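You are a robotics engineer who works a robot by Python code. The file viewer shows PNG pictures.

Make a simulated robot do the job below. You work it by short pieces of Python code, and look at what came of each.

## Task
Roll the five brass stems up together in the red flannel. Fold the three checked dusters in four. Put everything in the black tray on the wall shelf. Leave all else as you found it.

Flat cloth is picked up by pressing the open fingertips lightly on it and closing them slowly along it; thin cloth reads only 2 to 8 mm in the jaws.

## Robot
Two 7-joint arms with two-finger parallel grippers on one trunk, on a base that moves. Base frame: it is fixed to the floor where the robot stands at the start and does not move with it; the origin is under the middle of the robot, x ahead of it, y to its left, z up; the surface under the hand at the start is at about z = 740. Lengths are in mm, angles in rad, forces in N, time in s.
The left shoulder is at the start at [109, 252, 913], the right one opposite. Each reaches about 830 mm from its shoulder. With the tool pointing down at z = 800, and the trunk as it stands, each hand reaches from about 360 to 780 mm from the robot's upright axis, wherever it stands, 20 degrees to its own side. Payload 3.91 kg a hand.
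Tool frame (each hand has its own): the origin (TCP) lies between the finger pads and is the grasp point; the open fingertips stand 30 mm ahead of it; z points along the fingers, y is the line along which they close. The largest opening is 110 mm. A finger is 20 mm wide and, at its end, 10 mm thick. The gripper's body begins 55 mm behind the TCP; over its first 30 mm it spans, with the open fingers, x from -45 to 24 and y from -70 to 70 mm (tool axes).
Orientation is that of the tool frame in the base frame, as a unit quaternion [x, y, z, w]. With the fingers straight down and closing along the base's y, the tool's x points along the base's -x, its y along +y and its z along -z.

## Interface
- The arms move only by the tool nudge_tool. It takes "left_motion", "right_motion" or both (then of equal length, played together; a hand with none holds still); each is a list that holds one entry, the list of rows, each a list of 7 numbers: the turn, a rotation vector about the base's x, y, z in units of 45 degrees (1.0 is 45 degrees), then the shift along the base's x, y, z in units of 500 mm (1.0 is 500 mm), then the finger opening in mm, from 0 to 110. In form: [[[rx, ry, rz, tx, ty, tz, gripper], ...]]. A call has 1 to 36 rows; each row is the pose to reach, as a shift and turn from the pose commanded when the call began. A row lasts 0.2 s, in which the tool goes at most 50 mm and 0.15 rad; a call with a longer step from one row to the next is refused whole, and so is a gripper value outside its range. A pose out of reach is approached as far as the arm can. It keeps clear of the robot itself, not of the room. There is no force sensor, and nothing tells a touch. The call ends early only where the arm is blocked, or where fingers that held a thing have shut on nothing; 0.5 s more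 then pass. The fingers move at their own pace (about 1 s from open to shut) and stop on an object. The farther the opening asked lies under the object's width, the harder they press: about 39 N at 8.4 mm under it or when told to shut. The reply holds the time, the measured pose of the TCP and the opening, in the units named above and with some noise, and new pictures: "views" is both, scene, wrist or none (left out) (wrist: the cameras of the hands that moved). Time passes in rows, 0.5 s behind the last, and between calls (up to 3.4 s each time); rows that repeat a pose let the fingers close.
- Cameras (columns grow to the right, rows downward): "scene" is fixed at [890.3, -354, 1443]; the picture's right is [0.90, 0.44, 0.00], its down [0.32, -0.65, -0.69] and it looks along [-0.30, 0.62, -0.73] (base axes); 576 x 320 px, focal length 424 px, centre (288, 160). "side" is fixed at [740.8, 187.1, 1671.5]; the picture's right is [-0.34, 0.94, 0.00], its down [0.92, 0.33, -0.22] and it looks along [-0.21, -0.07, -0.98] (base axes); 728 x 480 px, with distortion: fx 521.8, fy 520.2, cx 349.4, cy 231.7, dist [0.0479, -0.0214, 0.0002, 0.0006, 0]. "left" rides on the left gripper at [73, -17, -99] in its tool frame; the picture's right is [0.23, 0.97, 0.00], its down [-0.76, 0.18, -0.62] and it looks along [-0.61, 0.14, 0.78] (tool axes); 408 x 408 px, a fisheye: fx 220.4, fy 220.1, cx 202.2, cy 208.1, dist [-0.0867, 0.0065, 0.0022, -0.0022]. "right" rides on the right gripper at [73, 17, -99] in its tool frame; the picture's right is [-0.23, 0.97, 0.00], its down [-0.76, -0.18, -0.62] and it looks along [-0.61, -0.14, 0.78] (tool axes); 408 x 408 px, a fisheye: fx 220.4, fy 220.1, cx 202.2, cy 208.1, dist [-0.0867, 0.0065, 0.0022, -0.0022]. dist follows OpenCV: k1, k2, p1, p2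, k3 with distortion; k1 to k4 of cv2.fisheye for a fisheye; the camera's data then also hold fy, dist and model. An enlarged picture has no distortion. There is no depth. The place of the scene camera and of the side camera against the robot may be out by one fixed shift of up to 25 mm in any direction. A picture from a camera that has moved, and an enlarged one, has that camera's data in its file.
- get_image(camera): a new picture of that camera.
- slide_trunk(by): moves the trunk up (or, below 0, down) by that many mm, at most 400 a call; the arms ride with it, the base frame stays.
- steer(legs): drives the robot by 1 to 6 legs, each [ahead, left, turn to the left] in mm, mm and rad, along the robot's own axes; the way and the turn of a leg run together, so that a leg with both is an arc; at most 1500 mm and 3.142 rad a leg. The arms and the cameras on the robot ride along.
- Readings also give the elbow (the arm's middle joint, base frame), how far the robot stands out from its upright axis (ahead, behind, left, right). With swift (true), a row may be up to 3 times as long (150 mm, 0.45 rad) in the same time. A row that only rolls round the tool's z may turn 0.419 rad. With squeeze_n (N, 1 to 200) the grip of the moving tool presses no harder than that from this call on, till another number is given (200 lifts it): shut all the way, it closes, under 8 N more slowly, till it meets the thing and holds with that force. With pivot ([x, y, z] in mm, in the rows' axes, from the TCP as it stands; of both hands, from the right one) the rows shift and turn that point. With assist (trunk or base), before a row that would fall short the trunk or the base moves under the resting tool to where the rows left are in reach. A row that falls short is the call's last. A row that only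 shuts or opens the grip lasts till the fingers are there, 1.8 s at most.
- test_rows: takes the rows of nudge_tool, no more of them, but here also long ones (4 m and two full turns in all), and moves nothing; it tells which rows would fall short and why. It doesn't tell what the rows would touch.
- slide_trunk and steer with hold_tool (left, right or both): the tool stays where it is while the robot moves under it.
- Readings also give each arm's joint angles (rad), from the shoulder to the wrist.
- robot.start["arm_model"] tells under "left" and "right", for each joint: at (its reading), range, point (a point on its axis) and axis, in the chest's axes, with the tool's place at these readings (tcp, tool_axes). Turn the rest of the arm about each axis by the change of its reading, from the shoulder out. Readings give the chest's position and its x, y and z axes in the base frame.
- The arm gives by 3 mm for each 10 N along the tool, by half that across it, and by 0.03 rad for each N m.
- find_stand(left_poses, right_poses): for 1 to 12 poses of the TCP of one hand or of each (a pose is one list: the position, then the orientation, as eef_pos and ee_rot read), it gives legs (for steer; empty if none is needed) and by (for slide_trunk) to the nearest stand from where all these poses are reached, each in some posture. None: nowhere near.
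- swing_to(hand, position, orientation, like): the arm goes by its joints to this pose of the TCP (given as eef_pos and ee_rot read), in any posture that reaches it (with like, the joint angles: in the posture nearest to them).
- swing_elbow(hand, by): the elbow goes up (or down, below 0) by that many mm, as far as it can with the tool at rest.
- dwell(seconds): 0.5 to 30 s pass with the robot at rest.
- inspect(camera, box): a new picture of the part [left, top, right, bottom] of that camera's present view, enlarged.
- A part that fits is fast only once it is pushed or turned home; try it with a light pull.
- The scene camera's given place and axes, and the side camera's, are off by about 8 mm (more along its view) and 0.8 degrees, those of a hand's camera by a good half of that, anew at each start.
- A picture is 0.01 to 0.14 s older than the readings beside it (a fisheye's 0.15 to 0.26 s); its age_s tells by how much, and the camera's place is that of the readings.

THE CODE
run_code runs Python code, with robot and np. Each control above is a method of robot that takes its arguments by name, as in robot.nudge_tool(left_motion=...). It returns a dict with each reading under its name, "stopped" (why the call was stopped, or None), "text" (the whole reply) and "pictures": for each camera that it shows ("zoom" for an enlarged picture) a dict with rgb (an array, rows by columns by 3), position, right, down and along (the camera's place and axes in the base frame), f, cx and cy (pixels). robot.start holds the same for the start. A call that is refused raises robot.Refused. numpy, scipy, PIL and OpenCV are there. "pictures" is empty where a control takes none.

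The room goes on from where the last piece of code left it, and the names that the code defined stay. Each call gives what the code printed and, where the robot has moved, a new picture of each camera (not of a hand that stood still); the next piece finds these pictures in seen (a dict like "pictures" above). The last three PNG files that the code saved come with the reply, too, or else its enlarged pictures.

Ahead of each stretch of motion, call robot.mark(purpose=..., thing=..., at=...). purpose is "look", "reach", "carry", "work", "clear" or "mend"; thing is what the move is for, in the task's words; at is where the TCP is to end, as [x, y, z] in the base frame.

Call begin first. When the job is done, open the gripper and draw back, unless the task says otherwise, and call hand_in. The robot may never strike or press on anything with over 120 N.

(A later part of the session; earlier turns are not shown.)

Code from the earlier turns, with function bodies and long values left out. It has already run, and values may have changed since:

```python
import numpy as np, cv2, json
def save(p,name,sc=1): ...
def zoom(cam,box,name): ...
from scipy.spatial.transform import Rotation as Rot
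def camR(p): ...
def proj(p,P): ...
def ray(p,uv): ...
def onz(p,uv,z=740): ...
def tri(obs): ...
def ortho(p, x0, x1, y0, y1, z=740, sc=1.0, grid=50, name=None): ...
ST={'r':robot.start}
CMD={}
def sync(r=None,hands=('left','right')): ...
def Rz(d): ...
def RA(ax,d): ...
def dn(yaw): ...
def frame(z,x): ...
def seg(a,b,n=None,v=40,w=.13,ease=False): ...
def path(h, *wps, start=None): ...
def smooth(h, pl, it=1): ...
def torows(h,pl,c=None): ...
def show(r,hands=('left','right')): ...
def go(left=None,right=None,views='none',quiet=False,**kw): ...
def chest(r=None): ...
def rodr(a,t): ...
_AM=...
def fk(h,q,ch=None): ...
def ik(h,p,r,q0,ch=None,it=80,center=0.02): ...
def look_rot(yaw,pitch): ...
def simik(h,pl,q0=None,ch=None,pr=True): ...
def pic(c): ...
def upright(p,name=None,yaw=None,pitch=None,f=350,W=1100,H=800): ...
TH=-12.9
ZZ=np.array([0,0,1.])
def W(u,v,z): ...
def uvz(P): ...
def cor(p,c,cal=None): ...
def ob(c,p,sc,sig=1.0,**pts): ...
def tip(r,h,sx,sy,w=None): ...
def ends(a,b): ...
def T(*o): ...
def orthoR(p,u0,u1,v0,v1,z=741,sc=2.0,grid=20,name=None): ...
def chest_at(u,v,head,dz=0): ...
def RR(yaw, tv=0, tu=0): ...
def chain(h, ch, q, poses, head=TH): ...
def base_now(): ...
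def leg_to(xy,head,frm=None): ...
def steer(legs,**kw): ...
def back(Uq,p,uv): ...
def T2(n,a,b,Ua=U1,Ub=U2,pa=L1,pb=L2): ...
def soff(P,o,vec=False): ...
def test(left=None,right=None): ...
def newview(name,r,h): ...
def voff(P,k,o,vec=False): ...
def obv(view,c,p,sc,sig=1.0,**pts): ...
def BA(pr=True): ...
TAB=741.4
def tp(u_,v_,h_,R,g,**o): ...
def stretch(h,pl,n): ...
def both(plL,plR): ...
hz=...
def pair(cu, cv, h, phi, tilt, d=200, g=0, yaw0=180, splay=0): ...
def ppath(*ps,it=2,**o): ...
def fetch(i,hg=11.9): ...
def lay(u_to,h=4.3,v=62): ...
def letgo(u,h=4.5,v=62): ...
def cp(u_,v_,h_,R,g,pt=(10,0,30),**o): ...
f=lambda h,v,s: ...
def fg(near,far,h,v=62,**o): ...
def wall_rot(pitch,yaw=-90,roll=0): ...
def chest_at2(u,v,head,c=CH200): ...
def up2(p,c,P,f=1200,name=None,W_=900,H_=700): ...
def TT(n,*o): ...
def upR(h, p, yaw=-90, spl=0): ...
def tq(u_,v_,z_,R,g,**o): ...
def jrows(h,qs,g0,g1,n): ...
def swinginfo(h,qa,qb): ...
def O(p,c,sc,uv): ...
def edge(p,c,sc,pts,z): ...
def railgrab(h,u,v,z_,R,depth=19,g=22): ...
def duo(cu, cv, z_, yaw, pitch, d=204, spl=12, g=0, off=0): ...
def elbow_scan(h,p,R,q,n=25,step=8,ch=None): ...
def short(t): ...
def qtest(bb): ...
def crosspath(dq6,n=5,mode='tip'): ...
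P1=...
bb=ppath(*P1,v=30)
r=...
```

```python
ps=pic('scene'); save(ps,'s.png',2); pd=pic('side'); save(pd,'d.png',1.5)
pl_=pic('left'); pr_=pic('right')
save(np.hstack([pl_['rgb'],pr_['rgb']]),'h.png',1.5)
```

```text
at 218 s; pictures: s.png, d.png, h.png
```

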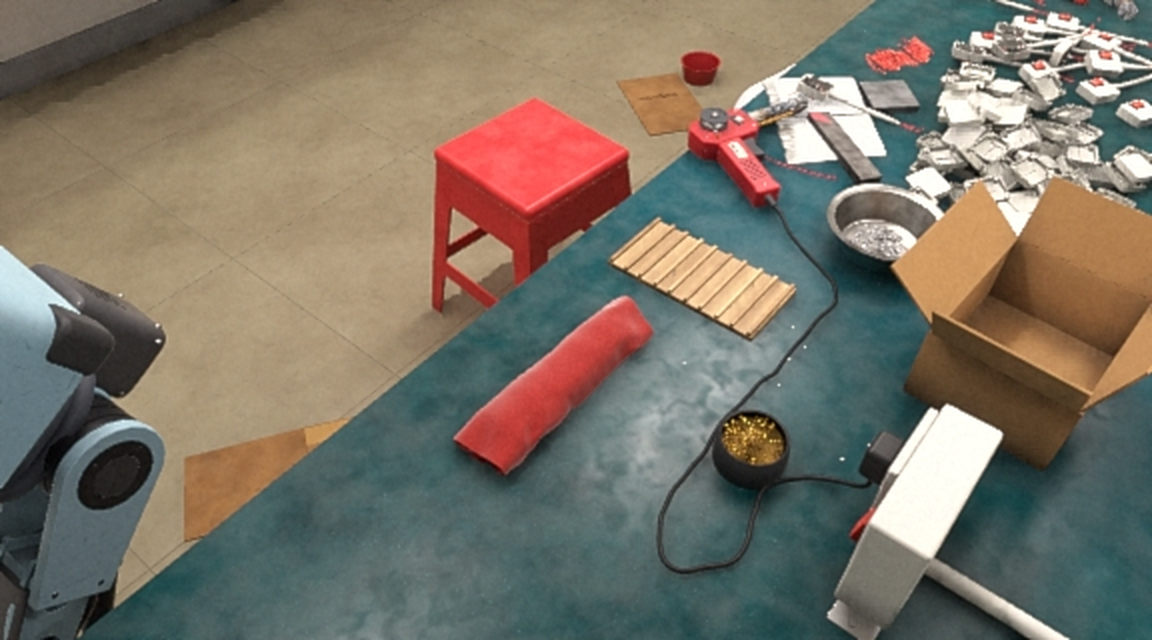

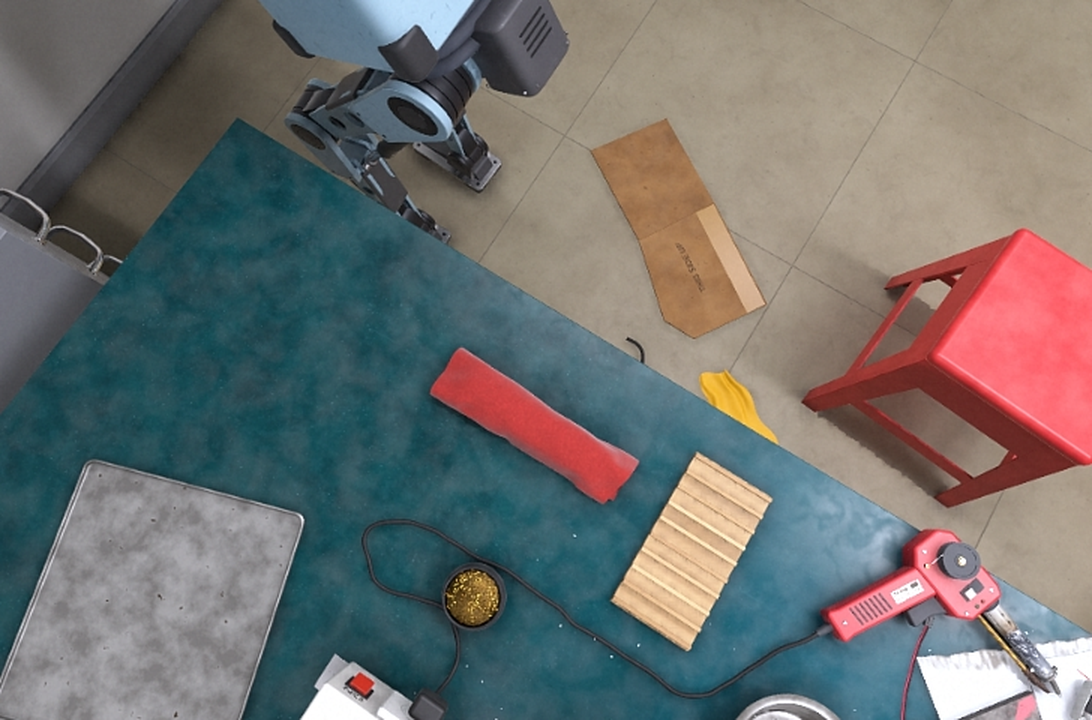

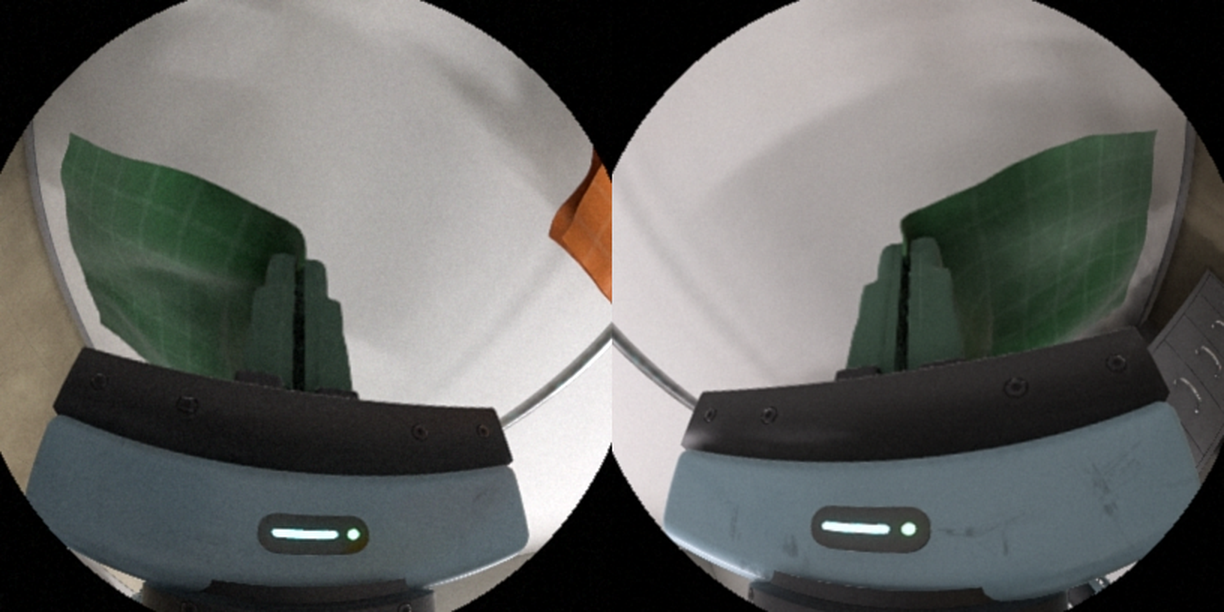

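```python
def seqF(vb):
    F1=[duo(536,vb+15,TAB+250,-90,25),duo(536,vb-130,TAB+105,-90,20),duo(536,vb-19,TAB+12,-90,35),duo(536,vb+20,TAB+60,-90,35)]
    k=dict(d=86,spl=22); vc=vb-61
    F2=[duo(440,vc,TAB+90,-30,55,d=150,spl=18),duo(395,vc,TAB+3,0,90,**k),duo(440,vc,TAB+3,0,90,**k),duo(350,vc,TAB+85,0,50,**k),duo(400,vc,TAB+120,0,15,**k),duo(520,vc,TAB+15,0,-20,**k)]
    return F1,F2
def base_room():
    x,y,a=ST['r']['robot x, y, heading']; p=uvz([x,y,0]); return p[0],p[1],np.degrees(a)-TH
def relp(P,stand):
    # pose meant for `stand` -> same pose relative to the robot as it stands now
    u0,v0,h0=base_room(); R=Rz(h0-stand[2])
    return {h:(W(u0,v0,0)+R.apply(q[0]-W(stand[0],stand[1],0)),R*q[1],q[2]) for h,q in P.items()}
def evalseq(seq,stand,q0=None,pr=False):
    ch=chest(); res={}
    for h in ('left','right'):
        q=np.array(q0[h] if q0 else ST['r'][h+'_joint angles']); x,R,_,_=fk(h,q,ch); cur=[x,Rot.from_matrix(R),0]; out=[]
        lo,hi=_AM[h]['rg'].T
        for P in seq:
            p,r,g=relp(P,stand)[h]; pl=seg(cur,[p,r,0],v=70,w=.25); Q,w=simik(h,pl,q,ch,pr=False); q=Q[-1]; cur=[p,r,0]
            out.append((w,np.minimum(Q-lo,hi-Q).min(),np.abs(Q[:,5]).min()))
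            if pr: print(h,round(w),q.round(2))
        res[h]=np.array(out)
    return res
print(_AM['left']['rg'].round(2).tolist()); print(_AM['right']['rg'].round(2).tolist())
F1,F2=seqF(130)
import time; t0=time.time()
for hd in (-15,-30,-45):
  for bu in (-100,-30,40):
    for bv in (150,300,450):
        r_=evalseq(F1+F2,(bu,bv,hd))
        print(hd,bu,bv,'L',r_['left'][:,0].round().astype(int).tolist(),'R',r_['right'][:,0].round().astype(int).tolist())
    if time.time()-t0>100: break
```

```text
[[-1.15, 2.97], [-0.4, 2.57], [-2.57, 2.57], [0.03, 2.51], [-2.86, 2.86], [-2.01, 2.01], [-3.0, 3.0]]
[[-1.15, 2.97], [-0.4, 2.57], [-2.57, 2.57], [0.03, 2.51], [-2.86, 2.86], [-2.01, 2.01], [-3.0, 3.0]]
-15 -100 150 L [39, 92, 73, 41, 0, 0, 0, 0, 0, 0] R [58, 0, 57, 61, 0, 0, 0, 0, 0, 78]
-15 -100 300 L [87, 179, 151, 81, 246, 244, 0, 82, 267, 397] R [0, 0, 0, 0, 0, 0, 0, 0, 0, 82]
-15 -100 450 L [172, 288, 252, 159, 94, 39, 43, 0, 0, 132] R [0, 0, 0, 0, 0, 0, 0, 0, 0, 125]
-15 -30 150 L [0, 29, 0, 0, 0, 0, 0, 42, 37, 0] R [0, 0, 0, 46, 0, 0, 0, 0, 0, 0]
-15 -30 300 L [18, 114, 82, 6, 310, 50, 0, 60, 236, 393] R [0, 0, 0, 0, 0, 0, 0, 0, 0, 3]
-15 -30 450 L [106, 236, 192, 91, 27, 32, 37, 0, 0, 88] R [0, 0, 0, 0, 0, 0, 0, 0, 0, 51]
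-15 40 150 L [0, 0, 0, 0, 0, 0, 0, 42, 75, 0] R [0, 0, 0, 40, 0, 0, 0, 52, 44, 0]
-15 40 300 L [0, 53, 19, 0, 0, 0, 0, 0, 54, 0] R [0, 0, 0, 0, 40, 0, 0, 47, 47, 0]
-15 40 450 L [50, 182, 135, 28, 0, 33, 30, 38, 0, 75] R [0, 0, 0, 0, 0, 0, 0, 0, 0, 0]
-30 -100 150 L [0, 26, 0, 0, 0, 0, 0, 44, 36, 0] R [121, 72, 127, 157, 102, 0, 0, 0, 0, 155]
-30 -100 300 L [22, 99, 71, 5, 332, 314, 181, 263, 249, 413] R [0, 0, 43, 55, 0, 0, 0, 0, 0, 160]
-30 -100 450 L [93, 210, 173, 81, 27, 0, 0, 0, 0, 55] R [0, 0, 0, 0, 0, 0, 0, 0, 0, 200]
-30 -30 150 L [0, 0, 0, 0, 0, 0, 0, 63, 69, 0] R [80, 48, 75, 110, 60, 0, 0, 0, 0, 84]
-30 -30 300 L [0, 36, 2, 0, 0, 0, 0, 0, 44, 0] R [0, 0, 0, 0, 0, 0, 0, 0, 0, 82]
-30 -30 450 L [32, 153, 113, 25, 0, 0, 0, 0, 0, 0] R [0, 0, 0, 0, 0, 0, 0, 0, 0, 125]
-30 40 150 L [0, 0, 0, 0, 60, 46, 0, 63, 100, 0] R [59, 0, 51, 91, 51, 0, 0, 0, 0, 0]
-30 40 300 L [0, 0, 0, 0, 0, 0, 0, 0, 56, 71] R [0, 0, 0, 0, 0, 0, 0, 0, 0, 2]
-30 40 450 L [0, 98, 56, 0, 0, 0, 0, 0, 0, 0] R [0, 0, 0, 0, 0, 0, 0, 0, 0, 51]
-45 -100 150 L [0, 0, 0, 0, 0, 0, 0, 83, 121, 0] R [227, 181, 215, 249, 189, 0, 0, 0, 0, 257]
-45 -100 300 L [0, 34, 0, 0, 0, 0, 0, 0, 0, 0] R [99, 73, 109, 130, 79, 0, 0, 0, 0, 243]
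-45 -100 450 L [29, 130, 95, 10, 0, 0, 0, 0, 0, 0] R [34, 0, 51, 43, 0, 0, 25, 0, 0, 277]
-45 -30 150 L [0, 0, 0, 0, 48, 205, 164, 155, 149, 26] R [179, 127, 164, 199, 143, 0, 0, 0, 0, 177]
-45 -30 300 L [0, 0, 0, 0, 0, 0, 0, 0, 64, 0] R [54, 0, 54, 71, 27, 0, 0, 0, 0, 159]
-45 -30 450 L [0, 72, 42, 0, 0, 0, 0, 0, 0, 0] R [0, 0, 0, 0, 0, 0, 0, 0, 0, 202]
-45 40 150 L [0, 0, 0, 0, 89, 60, 0, 89, 236, 256] R [139, 90, 108, 168, 98, 0, 0, 0, 0, 98]
-45 40 300 L [0, 0, 0, 0, 41, 0, 0, 0, 63, 80] R [0, 0, 0, 38, 0, 0, 0, 0, 0, 85]
-45 40 450 L [0, 28, 0, 0, 0, 0, 0, 0, 46, 0] R [0, 0, 0, 0, 0, 0, 0, 0, 0, 128]
at 218 s; pictures: none, as the robot has not moved
```

```python
t0=time.time()
for hd in (-30,-45,-60):
  for bu in (100,160):
    for bv in (300,400,500):
        r_=evalseq(F1,(bu,bv,hd))
        print(hd,bu,bv,'L',r_['left'][:,0].round().astype(int).tolist(),r_['left'][:,1].min().round(2),r_['left'][:,2].min().round(2),'R',r_['right'][:,0].round().astype(int).tolist(),r_['right'][:,1].min().round(2),r_['right'][:,2].min().round(2))
print('F2')
for bu in (-120,-60,0):
    for bv in (69,-60,-190):
        r_=evalseq(F2[1:],(bu,bv,0))
        print(0,bu,bv,'L',r_['left'][:,0].round().astype(int).tolist(),r_['left'][:,1].min().round(2),r_['left'][:,2].min().round(2),'R',r_['right'][:,0].round().astype(int).tolist(),r_['right'][:,1].min().round(2),r_['right'][:,2].min().round(2))
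print(time.time()-t0)
```

```text
-30 100 300 L [0, 0, 0, 0] 0.2 0.98 R [0, 0, 0, 0] 0.14 1.5
-30 100 400 L [0, 22, 0, 0] 0.16 1.05 R [0, 0, 0, 0] 0.1 1.49
-30 100 500 L [0, 105, 58, 0] 0.04 0.95 R [0, 0, 0, 0] 0.15 1.43
-30 160 300 L [0, 0, 0, 0] 0.17 0.91 R [0, 0, 0, 0] 0.12 1.52
-30 160 400 L [0, 0, 0, 0] 0.22 0.93 R [0, 0, 0, 0] 0.11 1.51
-30 160 500 L [0, 70, 22, 0] 0.0 0.9 R [0, 0, 0, 0] 0.09 1.45
-45 100 300 L [0, 0, 0, 0] 0.14 0.82 R [0, 0, 0, 34] 0.0 1.46
-45 100 400 L [0, 0, 0, 0] 0.2 0.89 R [0, 0, 0, 0] 0.16 1.43
-45 100 500 L [0, 31, 0, 0] 0.25 1.01 R [0, 0, 0, 0] 0.2 1.39
-45 160 300 L [0, 0, 0, 0] 0.12 0.77 R [0, 0, 0, 31] 0.0 1.46
-45 160 400 L [0, 0, 0, 0] 0.17 0.85 R [0, 0, 0, 0] 0.14 1.45
-45 160 500 L [0, 0, 0, 0] 0.23 0.89 R [0, 0, 0, 0] 0.16 1.4
-60 100 300 L [0, 0, 0, 0] 0.07 0.5 R [50, 0, 33, 64] 0.0 1.39
-60 100 400 L [0, 0, 0, 0] 0.14 0.71 R [0, 0, 0, 0] 0.0 1.38
-60 100 500 L [0, 0, 0, 0] 0.21 0.83 R [0, 0, 0, 0] 0.22 1.34
-60 160 300 L [0, 0, 0, 0] 0.03 0.43 R [39, 0, 36, 47] 0.0 1.41
-60 160 400 L [0, 0, 0, 0] 0.12 0.69 R [0, 0, 0, 0] 0.09 1.39
-60 160 500 L [0, 0, 0, 0] 0.19 0.8 R [0, 0, 0, 0] 0.21 1.35
F2
0 -120 69 L [0, 0, 0, 0, 38] 0.06 0.91 R [0, 0, 0, 0, 36] 0.06 1.05
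0 -120 -60 L [0, 0, 0, 0, 31] 0.02 0.7 R [0, 0, 0, 0, 78] 0.1 1.15
0 -120 -190 L [43, 0, 0, 0, 42] 0.0 0.3 R [0, 0, 0, 0, 146] 0.0 1.08
0 -60 69 L [0, 0, 0, 0, 0] 0.01 1.04 R [0, 0, 0, 0, 0] 0.01 1.18
0 -60 -60 L [40, 0, 45, 0, 0] 0.0 0.65 R [0, 0, 0, 0, 16] 0.07 1.28
0 -60 -190 L [44, 0, 0, 0, 83] 0.0 0.1 R [0, 0, 0, 0, 86] 0.0 1.13
0 0 69 L [43, 0, 43, 35, 0] 0.0 0.63 R [42, 0, 43, 36, 0] 0.0 0.96
0 0 -60 L [47, 0, 78, 68, 0] 0.0 0.39 R [0, 0, 0, 0, 0] 0.02 1.4
0 0 -190 L [57, 0, 46, 44, 0] 0.0 0.01 R [0, 0, 0, 0, 37] 0.01 1.32
1.844510555267334
at 218 s; pictures: none, as the robot has not moved
```

```python
c=cor(pd,'side')
for n,uv in dict(c1=(593,150),c2=(667,119),c3=(765,305),c4=(695,338),c5=(665,320),y1=(700,375),y2=(778,440),blk=(635,345),foot1=(485,190),foot1b=(500,162),foot1c=(415,145),foot2=(445,240),stoolleg=(810,405),stoolleg2=(892,285)).items():
    print(n,uvz(onz(c,np.array(uv)/1.5,0)).round())
z=zoom('side',[180,40,560,320],'z.png')
stand=(125,380,-42)
seq=[relp(P,stand) for P in F1]
bb=ppath(*seq,v=100,w=.3)
qtest(bb)
```

```text
c1 [-126.    5.    0.]
c2 [-286.  110.    0.]
c3 [-10. 521.   0.]
c4 [138. 428.   0.]
c5 [138. 352.   0.]
y1 [204. 478.   0.]
y2 [239. 687.   0.]
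blk [222. 325.   0.]
foot1 [  92. -152.    0.]
foot1b [  15. -161.    0.]
foot1c [  85. -351.    0.]
foot2 [ 242. -162.    0.]
stoolleg [136. 709.   0.]
stoolleg2 [-200.  734.    0.]
10 every row is in reach
at 218 s; pictures: scene, side, z.png
```

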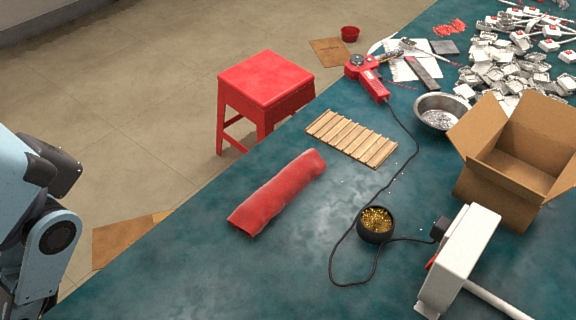

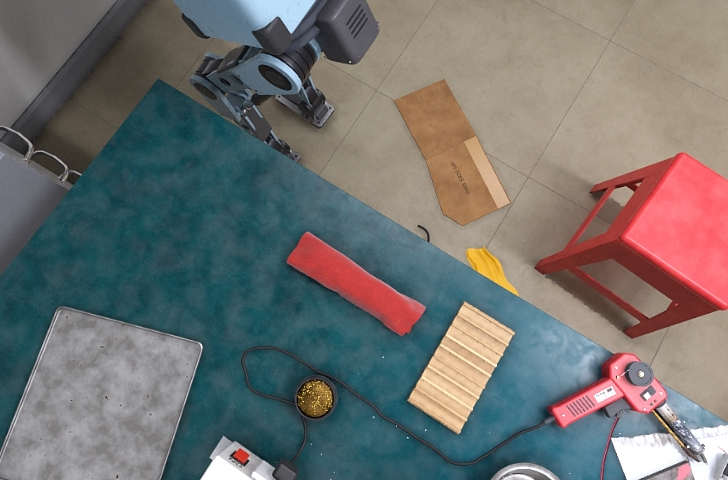

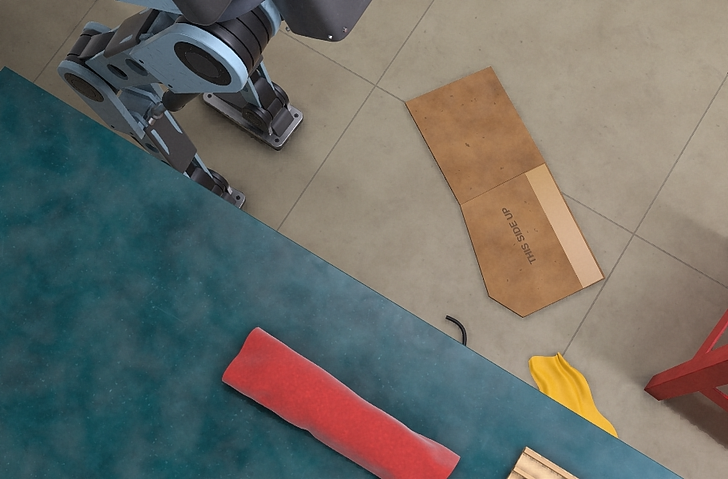

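```python
F1,F2=seqF(128)
for stand in [(70,240,-25),(80,230,-22),(60,260,-28),(90,200,-20),(100,180,-18)]:
    r_=evalseq(F1,stand)
    print(stand,'L',r_['left'][:,0].round().astype(int).tolist(),r_['left'][:,1].min().round(2),r_['left'][:,2].min().round(2),'R',r_['right'][:,0].round().astype(int).tolist(),r_['right'][:,1].min().round(2),r_['right'][:,2].min().round(2))
    seq=[relp(P,stand) for P in F1]
    bb=ppath(*seq,v=50,w=.15)
    qtest(bb)
evalseq(F1,(80,230,-22),pr=True);
```

```text
(70, 240, -25) L [0, 0, 0, 0] 0.19 1.05 R [0, 0, 0, 0] 0.04 1.5
20 right hand would fall short: row 20 (row 20: the arm would meet the robot's body
(80, 230, -22) L [0, 0, 0, 0] 0.19 1.06 R [0, 0, 0, 0] 0.06 1.51
20 every row is in reach
(60, 260, -28) L [0, 0, 0, 0] 0.19 1.05 R [0, 0, 0, 0] 0.05 1.49
20 every row is in reach
(90, 200, -20) L [0, 0, 0, 0] 0.18 1.06 R [0, 0, 0, 0] 0.0 1.52
21 right hand would fall short: row 21 (row 21: the arm would meet the robot's body
(100, 180, -18) L [0, 0, 0, 0] 0.18 1.07 R [0, 0, 0, 35] 0.0 1.52
21 right hand would fall short: row 20..21 (row 20: the arm would meet the robot's body
left 0 [ 1.97  0.66 -1.18  1.57  1.81 -1.54 -1.88]
left 0 [ 1.85  0.2  -1.35  1.08  1.62 -1.36 -1.97]
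left 0 [ 1.52  0.61 -1.25  1.43  1.63 -1.06 -2.21]
left 0 [ 1.55  0.74 -1.2   1.58  1.67 -1.13 -2.17]
right 0 [ 2.51 -0.14 -1.63  1.85  1.73 -1.77  1.51]
right 0 [ 2.27  0.27 -1.96  2.15  1.3  -1.51  1.48]
right 0 [ 2.   -0.27 -2.08  1.72  1.25 -1.72  1.62]
right 0 [ 2.06 -0.34 -1.97  1.69  1.35 -1.81  1.61]
at 218 s; pictures: scene, side
```

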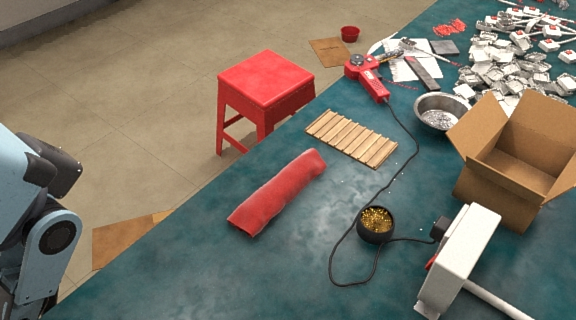

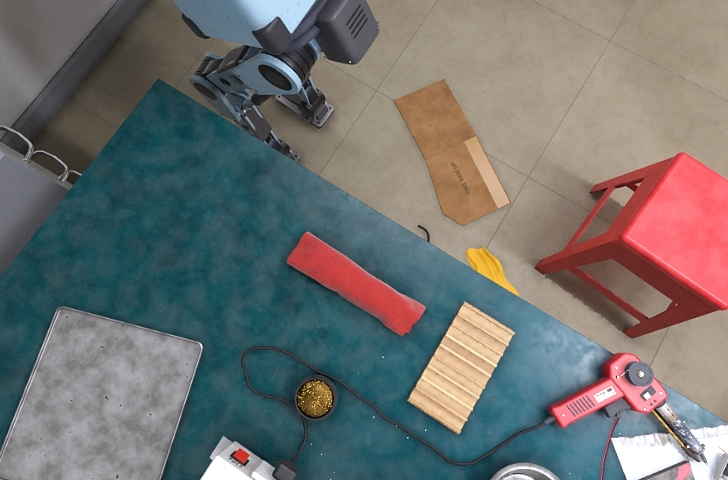

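```python
for stand in [(50,285,-27),(55,275,-25),(50,300,-32),(40,290,-30)]:
    r_=evalseq(F1,stand)
    print(stand,'L',r_['left'][:,0].round().astype(int).tolist(),r_['left'][:,1].min().round(2),r_['left'][:,2].min().round(2),'R',r_['right'][:,0].round().astype(int).tolist(),r_['right'][:,1].min().round(2),r_['right'][:,2].min().round(2))
    seq=[relp(P,stand) for P in F1]
    bb=ppath(*seq,v=50,w=.15)
    qtest(bb)
stand=(55,275,-27)
lg=leg_to(W(stand[0],stand[1],0),TH+stand[2]); print(lg)
# where the hands and elbows pass on that arc
u0,v0,h0=base_room()
for t in np.linspace(0,1,6):
    th=lg[2]*t; Vm=np.array([[np.sin(th),-(1-np.cos(th))],[1-np.cos(th),np.sin(th)]])/th if t else np.eye(2)
    d=Vm@np.array(lg[:2])*t; b=np.r_[u0,v0]+Rz(h0).as_matrix()[:2,:2]@d
    pts=[uvz(ST['r'][k])[:2]-[u0,v0] for k in ('left_eef_pos','right_eef_pos','left_elbow','right_elbow')]
    print(b.round(),[(b+Rz(np.degrees(th)).as_matrix()[:2,:2]@p).round().tolist() for p in pts])
```

```text
(50, 285, -27) L [0, 0, 0, 0] 0.21 1.07 R [0, 0, 0, 0] 0.1 1.5
20 every row is in reach
(55, 275, -25) L [0, 0, 0, 0] 0.21 1.08 R [0, 0, 0, 0] 0.13 1.5
20 every row is in reach
(50, 300, -32) L [0, 0, 0, 0] 0.22 1.04 R [0, 0, 0, 0] 0.1 1.47
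20 every row is in reach
(40, 290, -30) L [0, 0, 0, 0] 0.23 1.07 R [0, 0, 0, 0] 0.1 1.48
20 every row is in reach
[-532.2264433743952, 186.4083721892022, 1.0866136284542627]
[ 172. -249.] [[294.0, -743.0], [77.0, -743.0], [618.0, -587.0], [-270.0, -587.0]]
[ 196. -139.] [[422.0, -596.0], [210.0, -641.0], [705.0, -373.0], [-162.0, -564.0]]
[196. -26.] [[515.0, -424.0], [318.0, -514.0], [743.0, -145.0], [-62.0, -519.0]]
[171.  84.] [[568.0, -236.0], [395.0, -366.0], [731.0, 86.0], [25.0, -453.0]]
[123. 186.] [[580.0, -41.0], [440.0, -205.0], [670.0, 309.0], [97.0, -370.0]]
[ 55. 275.] [[550.0, 153.0], [448.0, -39.0], [562.0, 513.0], [149.0, -273.0]]
at 218 s; pictures: scene, side
```

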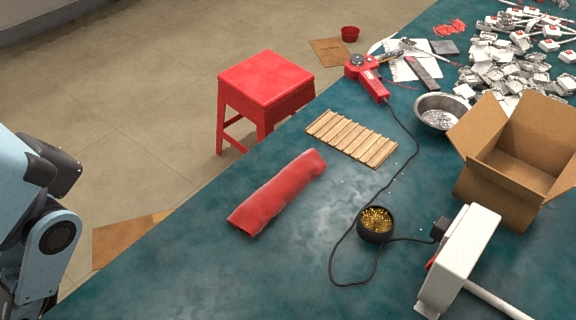

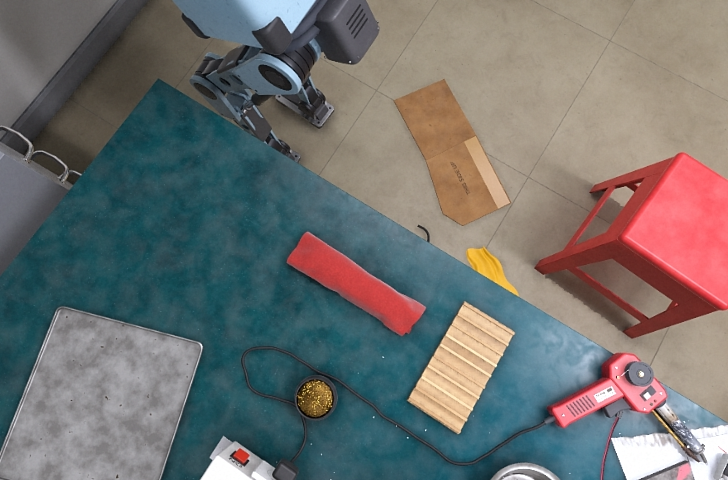

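```python
mid=(100,-10,-70)
l1=leg_to(W(mid[0],mid[1],0),TH+mid[2]); l2=leg_to(W(55,275,0),TH-27,frm=(W(mid[0],mid[1],0)[:2],np.radians(TH+mid[2])))
print(l1,l2)
robot.mark(purpose='carry',thing='green checked duster',at=W(640,140,1020).tolist())
r=steer([l1,l2])
z=zoom('side',[60,40,480,360],'z.png')
```

```text
[-248.92018365911287, -27.746506045744688, 0.3361220500967006] [-249.07460744903975, 158.84536875698532, 0.7504915783575621]
base [ 59.8 276.3   0. ] room head -26.3 stopped None [530.0, 300.0, 520.0, 520.0]
left [ 550.8  159.5 1132.2] 2.1
right [ 450.4  -32.6 1132.7] 2.1
at 223 s; pictures: scene, right, left, side, z.png
```

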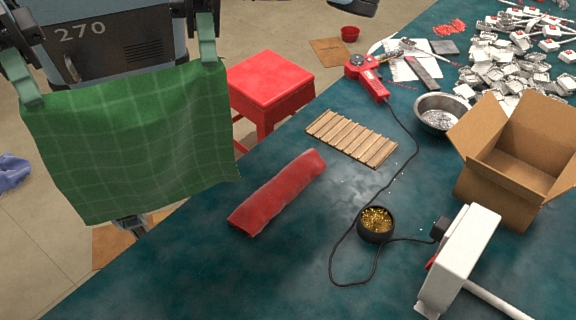

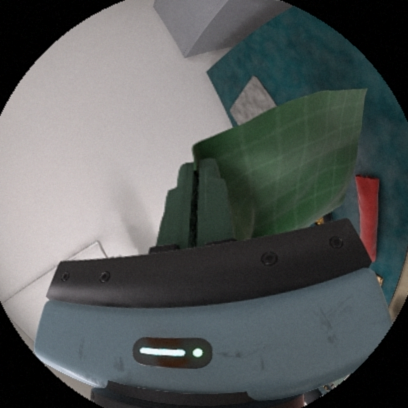

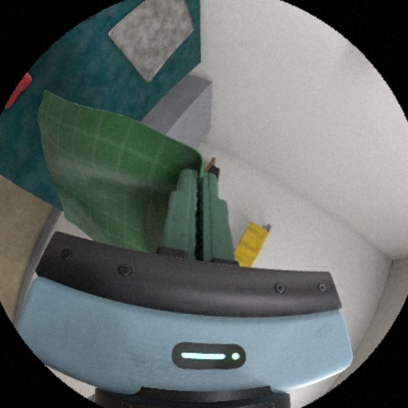

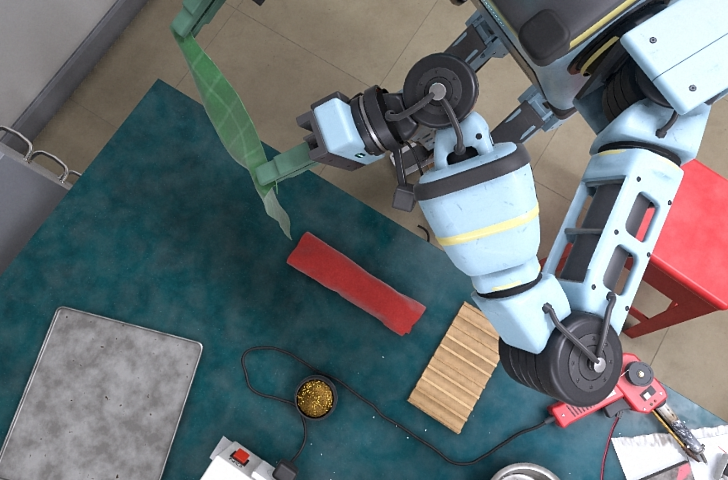

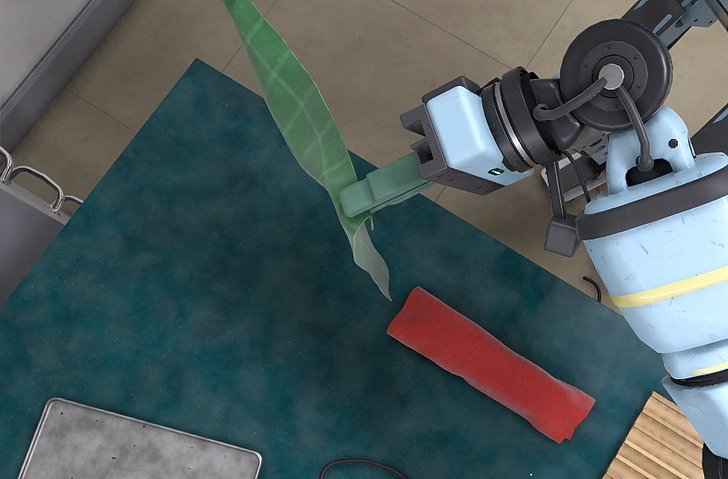

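```python
zs=zoom('scene',[0,30,270,250],'zs.png'); zl=zoom('left',[20,70,230,280],'zl.png'); zr=zoom('right',[170,60,380,270],'zr.png')
print(zs['rgb'].shape,zl['rgb'].shape)
```

```text
(320, 576, 3) (408, 408, 3)
at 225 s; pictures: zs.png, zl.png, zr.png
```

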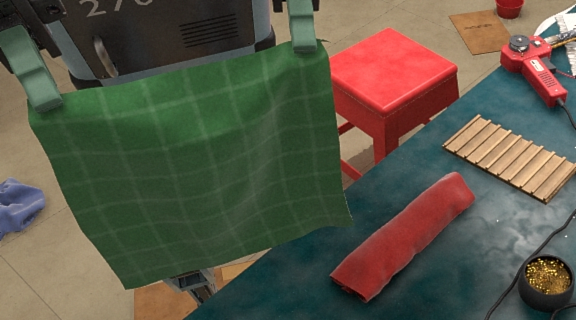

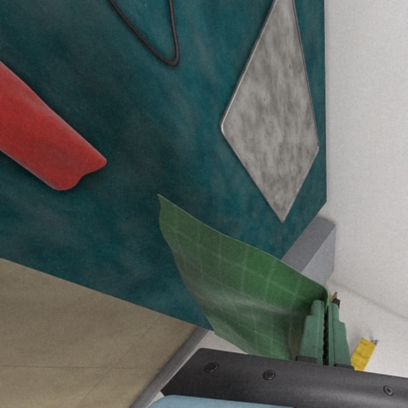

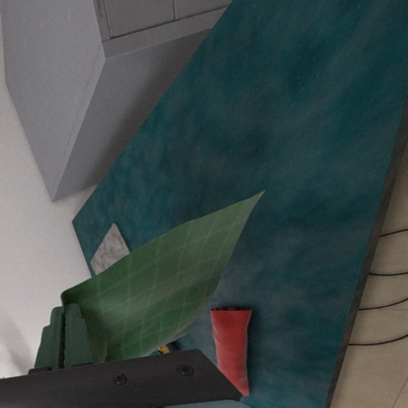

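```python
A=TT('far low',O(zs,'scene',1,(353,222)),O(zl,'left',1,(158,194)),O(z,'side',1,(390,299)))
B=TT('near low',O(zs,'scene',1,(126,290)),O(zr,'right',1,(265,191)))
print('width',np.linalg.norm(A-B))
tips={h:CMD[h][0]+CMD[h][1].apply([0,0,30]) for h in CMD}
e=tips['left']-tips['right']; print('tip dist',np.linalg.norm(e)); e/=np.linalg.norm(e); c=(tips['left']+tips['right'])/2; f_=np.cross(e,ZZ)
for P in (A,B): print('along',round((P-c)@e,1),'fwd',round((P-c)@f_,1),'z',round((P-c)[2],1))
for h in tips: print(h,uvz(tips[h]).round(1),proj(cor(zs,'scene'),tips[h]).round(1))
```

```text
far low [592.4 157.8 892.5] [1.9, 2.3, 2.4]
near low [466.6 -58.3 880.8] [0.2, 0.2]
width 250.2756790643729
tip dist 204.08645149952164
along 126.5 fwd 11.0 z -227.7
along -123.2 fwd -0.3 z -239.4
left [ 571.6  141.7 1120. ] [301.9  51.5]
right [ 477.   -39.1 1120.4] [ 51.1 107.9]
at 225 s; pictures: none, as the robot has not moved
```

```python
vb=134; cu=539
bb=ppath(duo(cu,vb+6,TAB+275,-90,28),(duo(cu,vb+6,TAB+246,-90,24),dict(n=3)),(duo(cu,vb-22,TAB+224,-90,22),dict(n=3)),(duo(cu,vb-138,TAB+110,-90,20),dict(n=8)),v=35,it=1)
if qtest(bb):
    robot.mark(purpose='work',thing='green checked duster',at=bb['left'][-1][0].tolist())
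    r=go(**bb)
    d1=zoom('side',[180,120,420,330],'z.png'); s1=zoom('scene',[60,130,330,320],'zs.png')
    orthoR(cor(d1,'side'),390,720,-80,220,sc=2.5,name='o.png')
```

```text
24 every row is in reach
left [ 632.5 -138.3  878.4] err [ 0.3  0.3 -0.6] 0.004 grip 2.1 q [1.854, 0.103, -1.244, 0.803, 1.55, -1.417, -2.087]
right [421.6 -90.9 878.6] err [ 0.4 -0.6 -0.4] 0.005 grip 2.1 q [2.279, 0.307, -1.96, 2.016, 1.29, -1.45, 1.25]
t 230.1 stopped None chest [156.2, 225.3, 1120.2]
at 231 s; pictures: scene, right, left, side, z.png, zs.png, o.png
```

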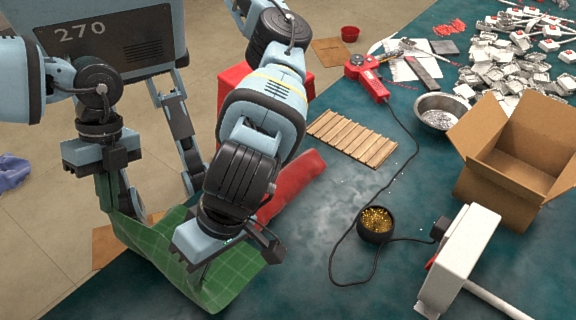

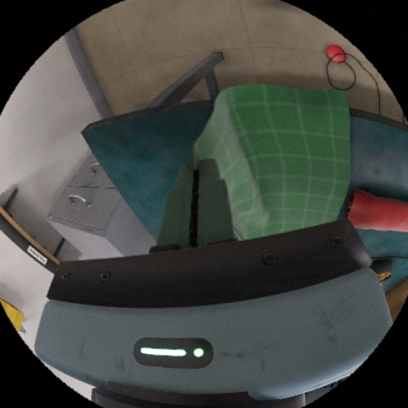

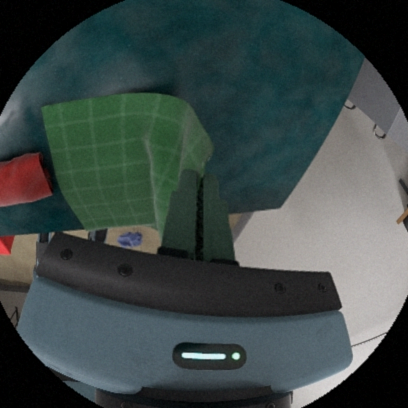

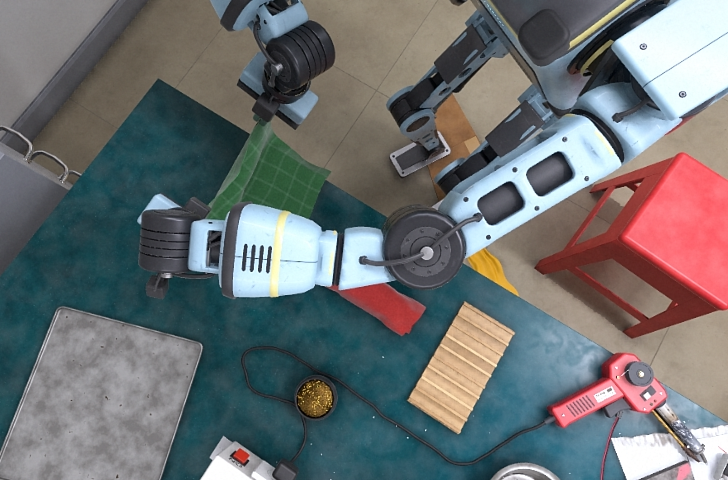

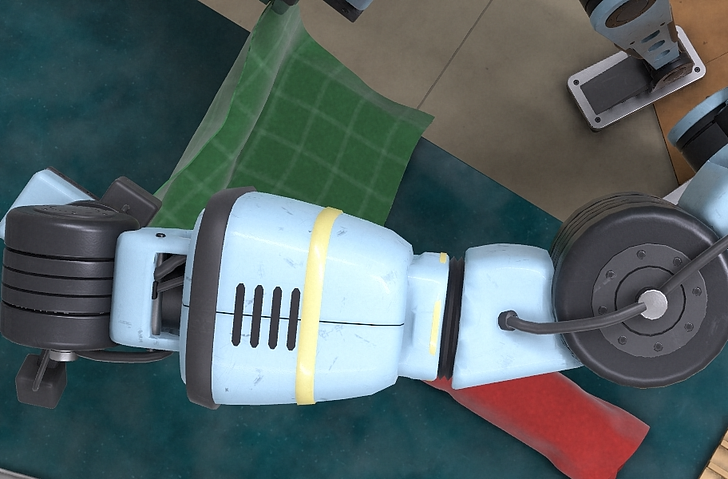

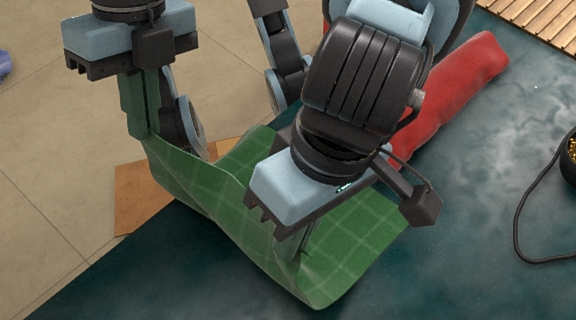

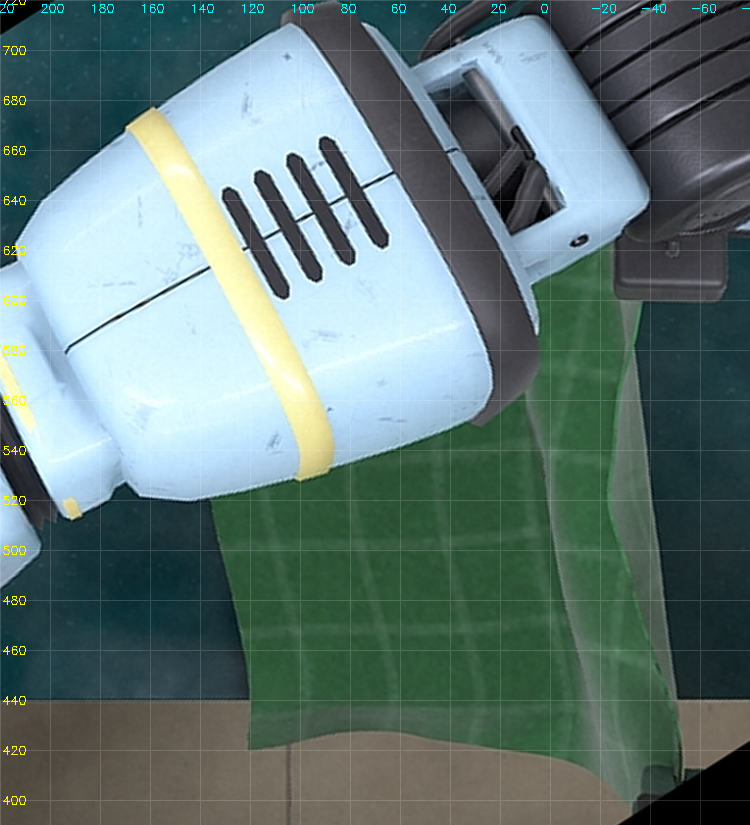

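```python
zl=hz('left',W(600,90,TAB),110); zr=hz('right',W(470,90,TAB),110)
a=orthoR(cor(zl,'left'),390,720,-40,200,z=TAB+2,sc=2.5); b=orthoR(cor(zr,'right'),390,720,-40,200,z=TAB+2,sc=2.5)
save(np.hstack([a,b]),'o.png'); save(np.hstack([zl['rgb'],zr['rgb']]),'h.png',1.5)
```

```text
at 231 s; pictures: o.png, h.png
```

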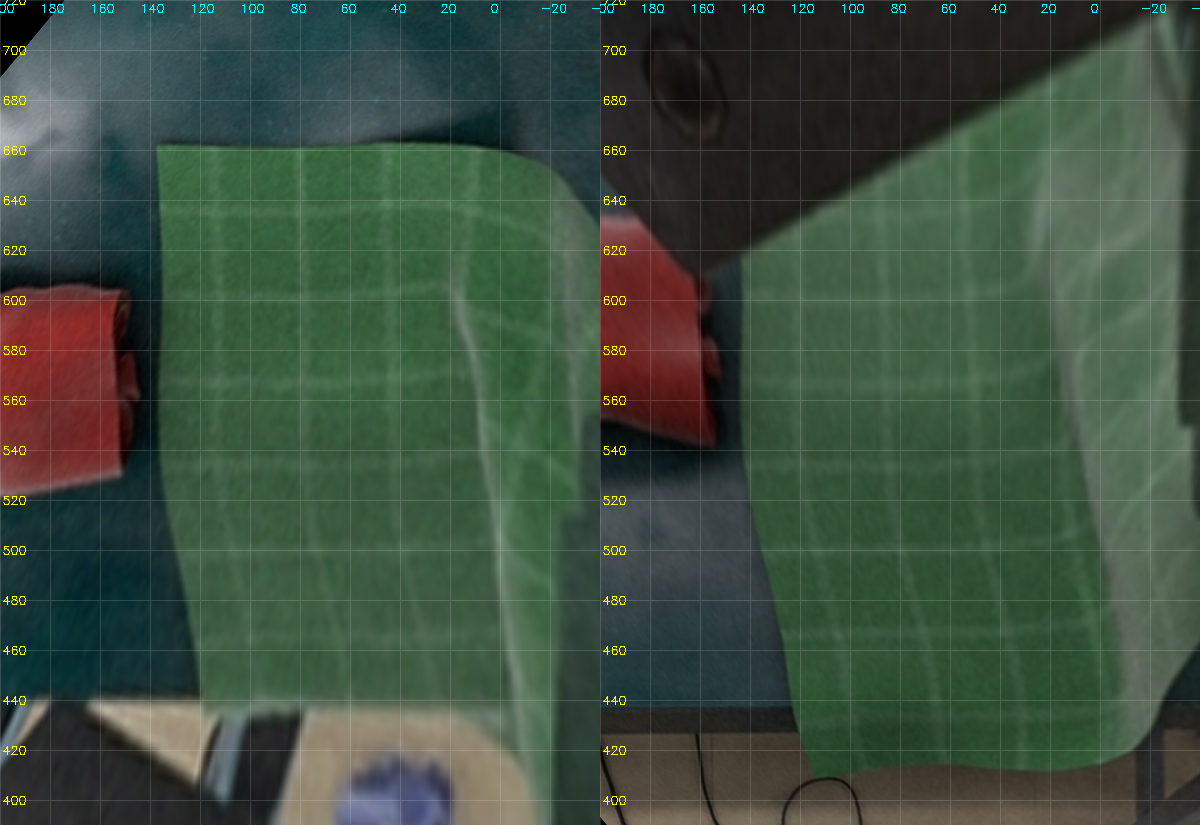

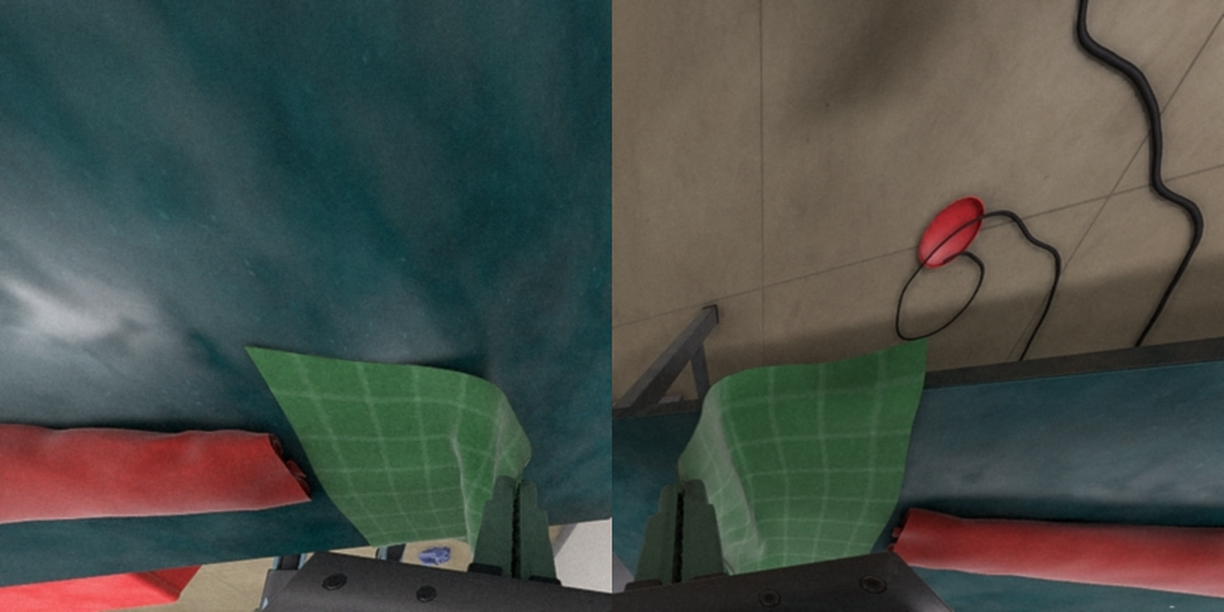

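```python
TT('near corner',O(d1,'side',1,(434,117)),O(zr,'right',1.5,(315,338)))
def two(L,Rr,pitch,yaw=-90,spl=12,g=0):
    # L, Rr = (u,v,h) of the fingertips
    out={}
    for h,p in (('left',L),('right',Rr)):
        R=upR(h,pitch,yaw,spl); out[h]=(W(p[0],p[1],TAB+p[2])-R.apply([0,0,30]),R,g)
    return out
bb=ppath(two((641,36,94),(437,28,94),24),two((640,82,56),(436,70,56),30),two((639,111,20),(435,97,20),35),v=18,it=1)
if qtest(bb):
    robot.mark(purpose='work',thing='green checked duster',at=bb['left'][-1][0].tolist())
    r=go(**bb)
    zl=hz('left',W(620,90,TAB),110); zr=hz('right',W(450,90,TAB),110)
    a=orthoR(cor(zl,'left'),390,720,-40,200,z=TAB+2,sc=2.5); b=orthoR(cor(zr,'right'),390,720,-40,200,z=TAB+2,sc=2.5)
    save(np.hstack([a,b]),'o.png'); save(np.hstack([zl['rgb'],zr['rgb']]),'h.png',1.5)
    s1=zoom('scene',[90,150,310,320],'zs.png')
```

```text
near corner [415.8 118.8 727.2] [1.4, 1.4]
10 every row is in reach
left [657.2 -19.8 785.4] err [-0.3 -0.4 -0. ] 0.005 grip 2.1 q [1.511, 0.567, -1.152, 1.326, 1.59, -1.114, -2.206]
right [443.6  14.8 785. ] err [ 0.2 -0.4 -0.4] 0.001 grip 2.1 q [2.073, -0.197, -2.103, 1.712, 1.218, -1.635, 1.47]
t 233.1 stopped None chest [156.2, 225.3, 1119.6]
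at 233 s; pictures: scene, right, left, side, o.png, h.png, zs.png
```

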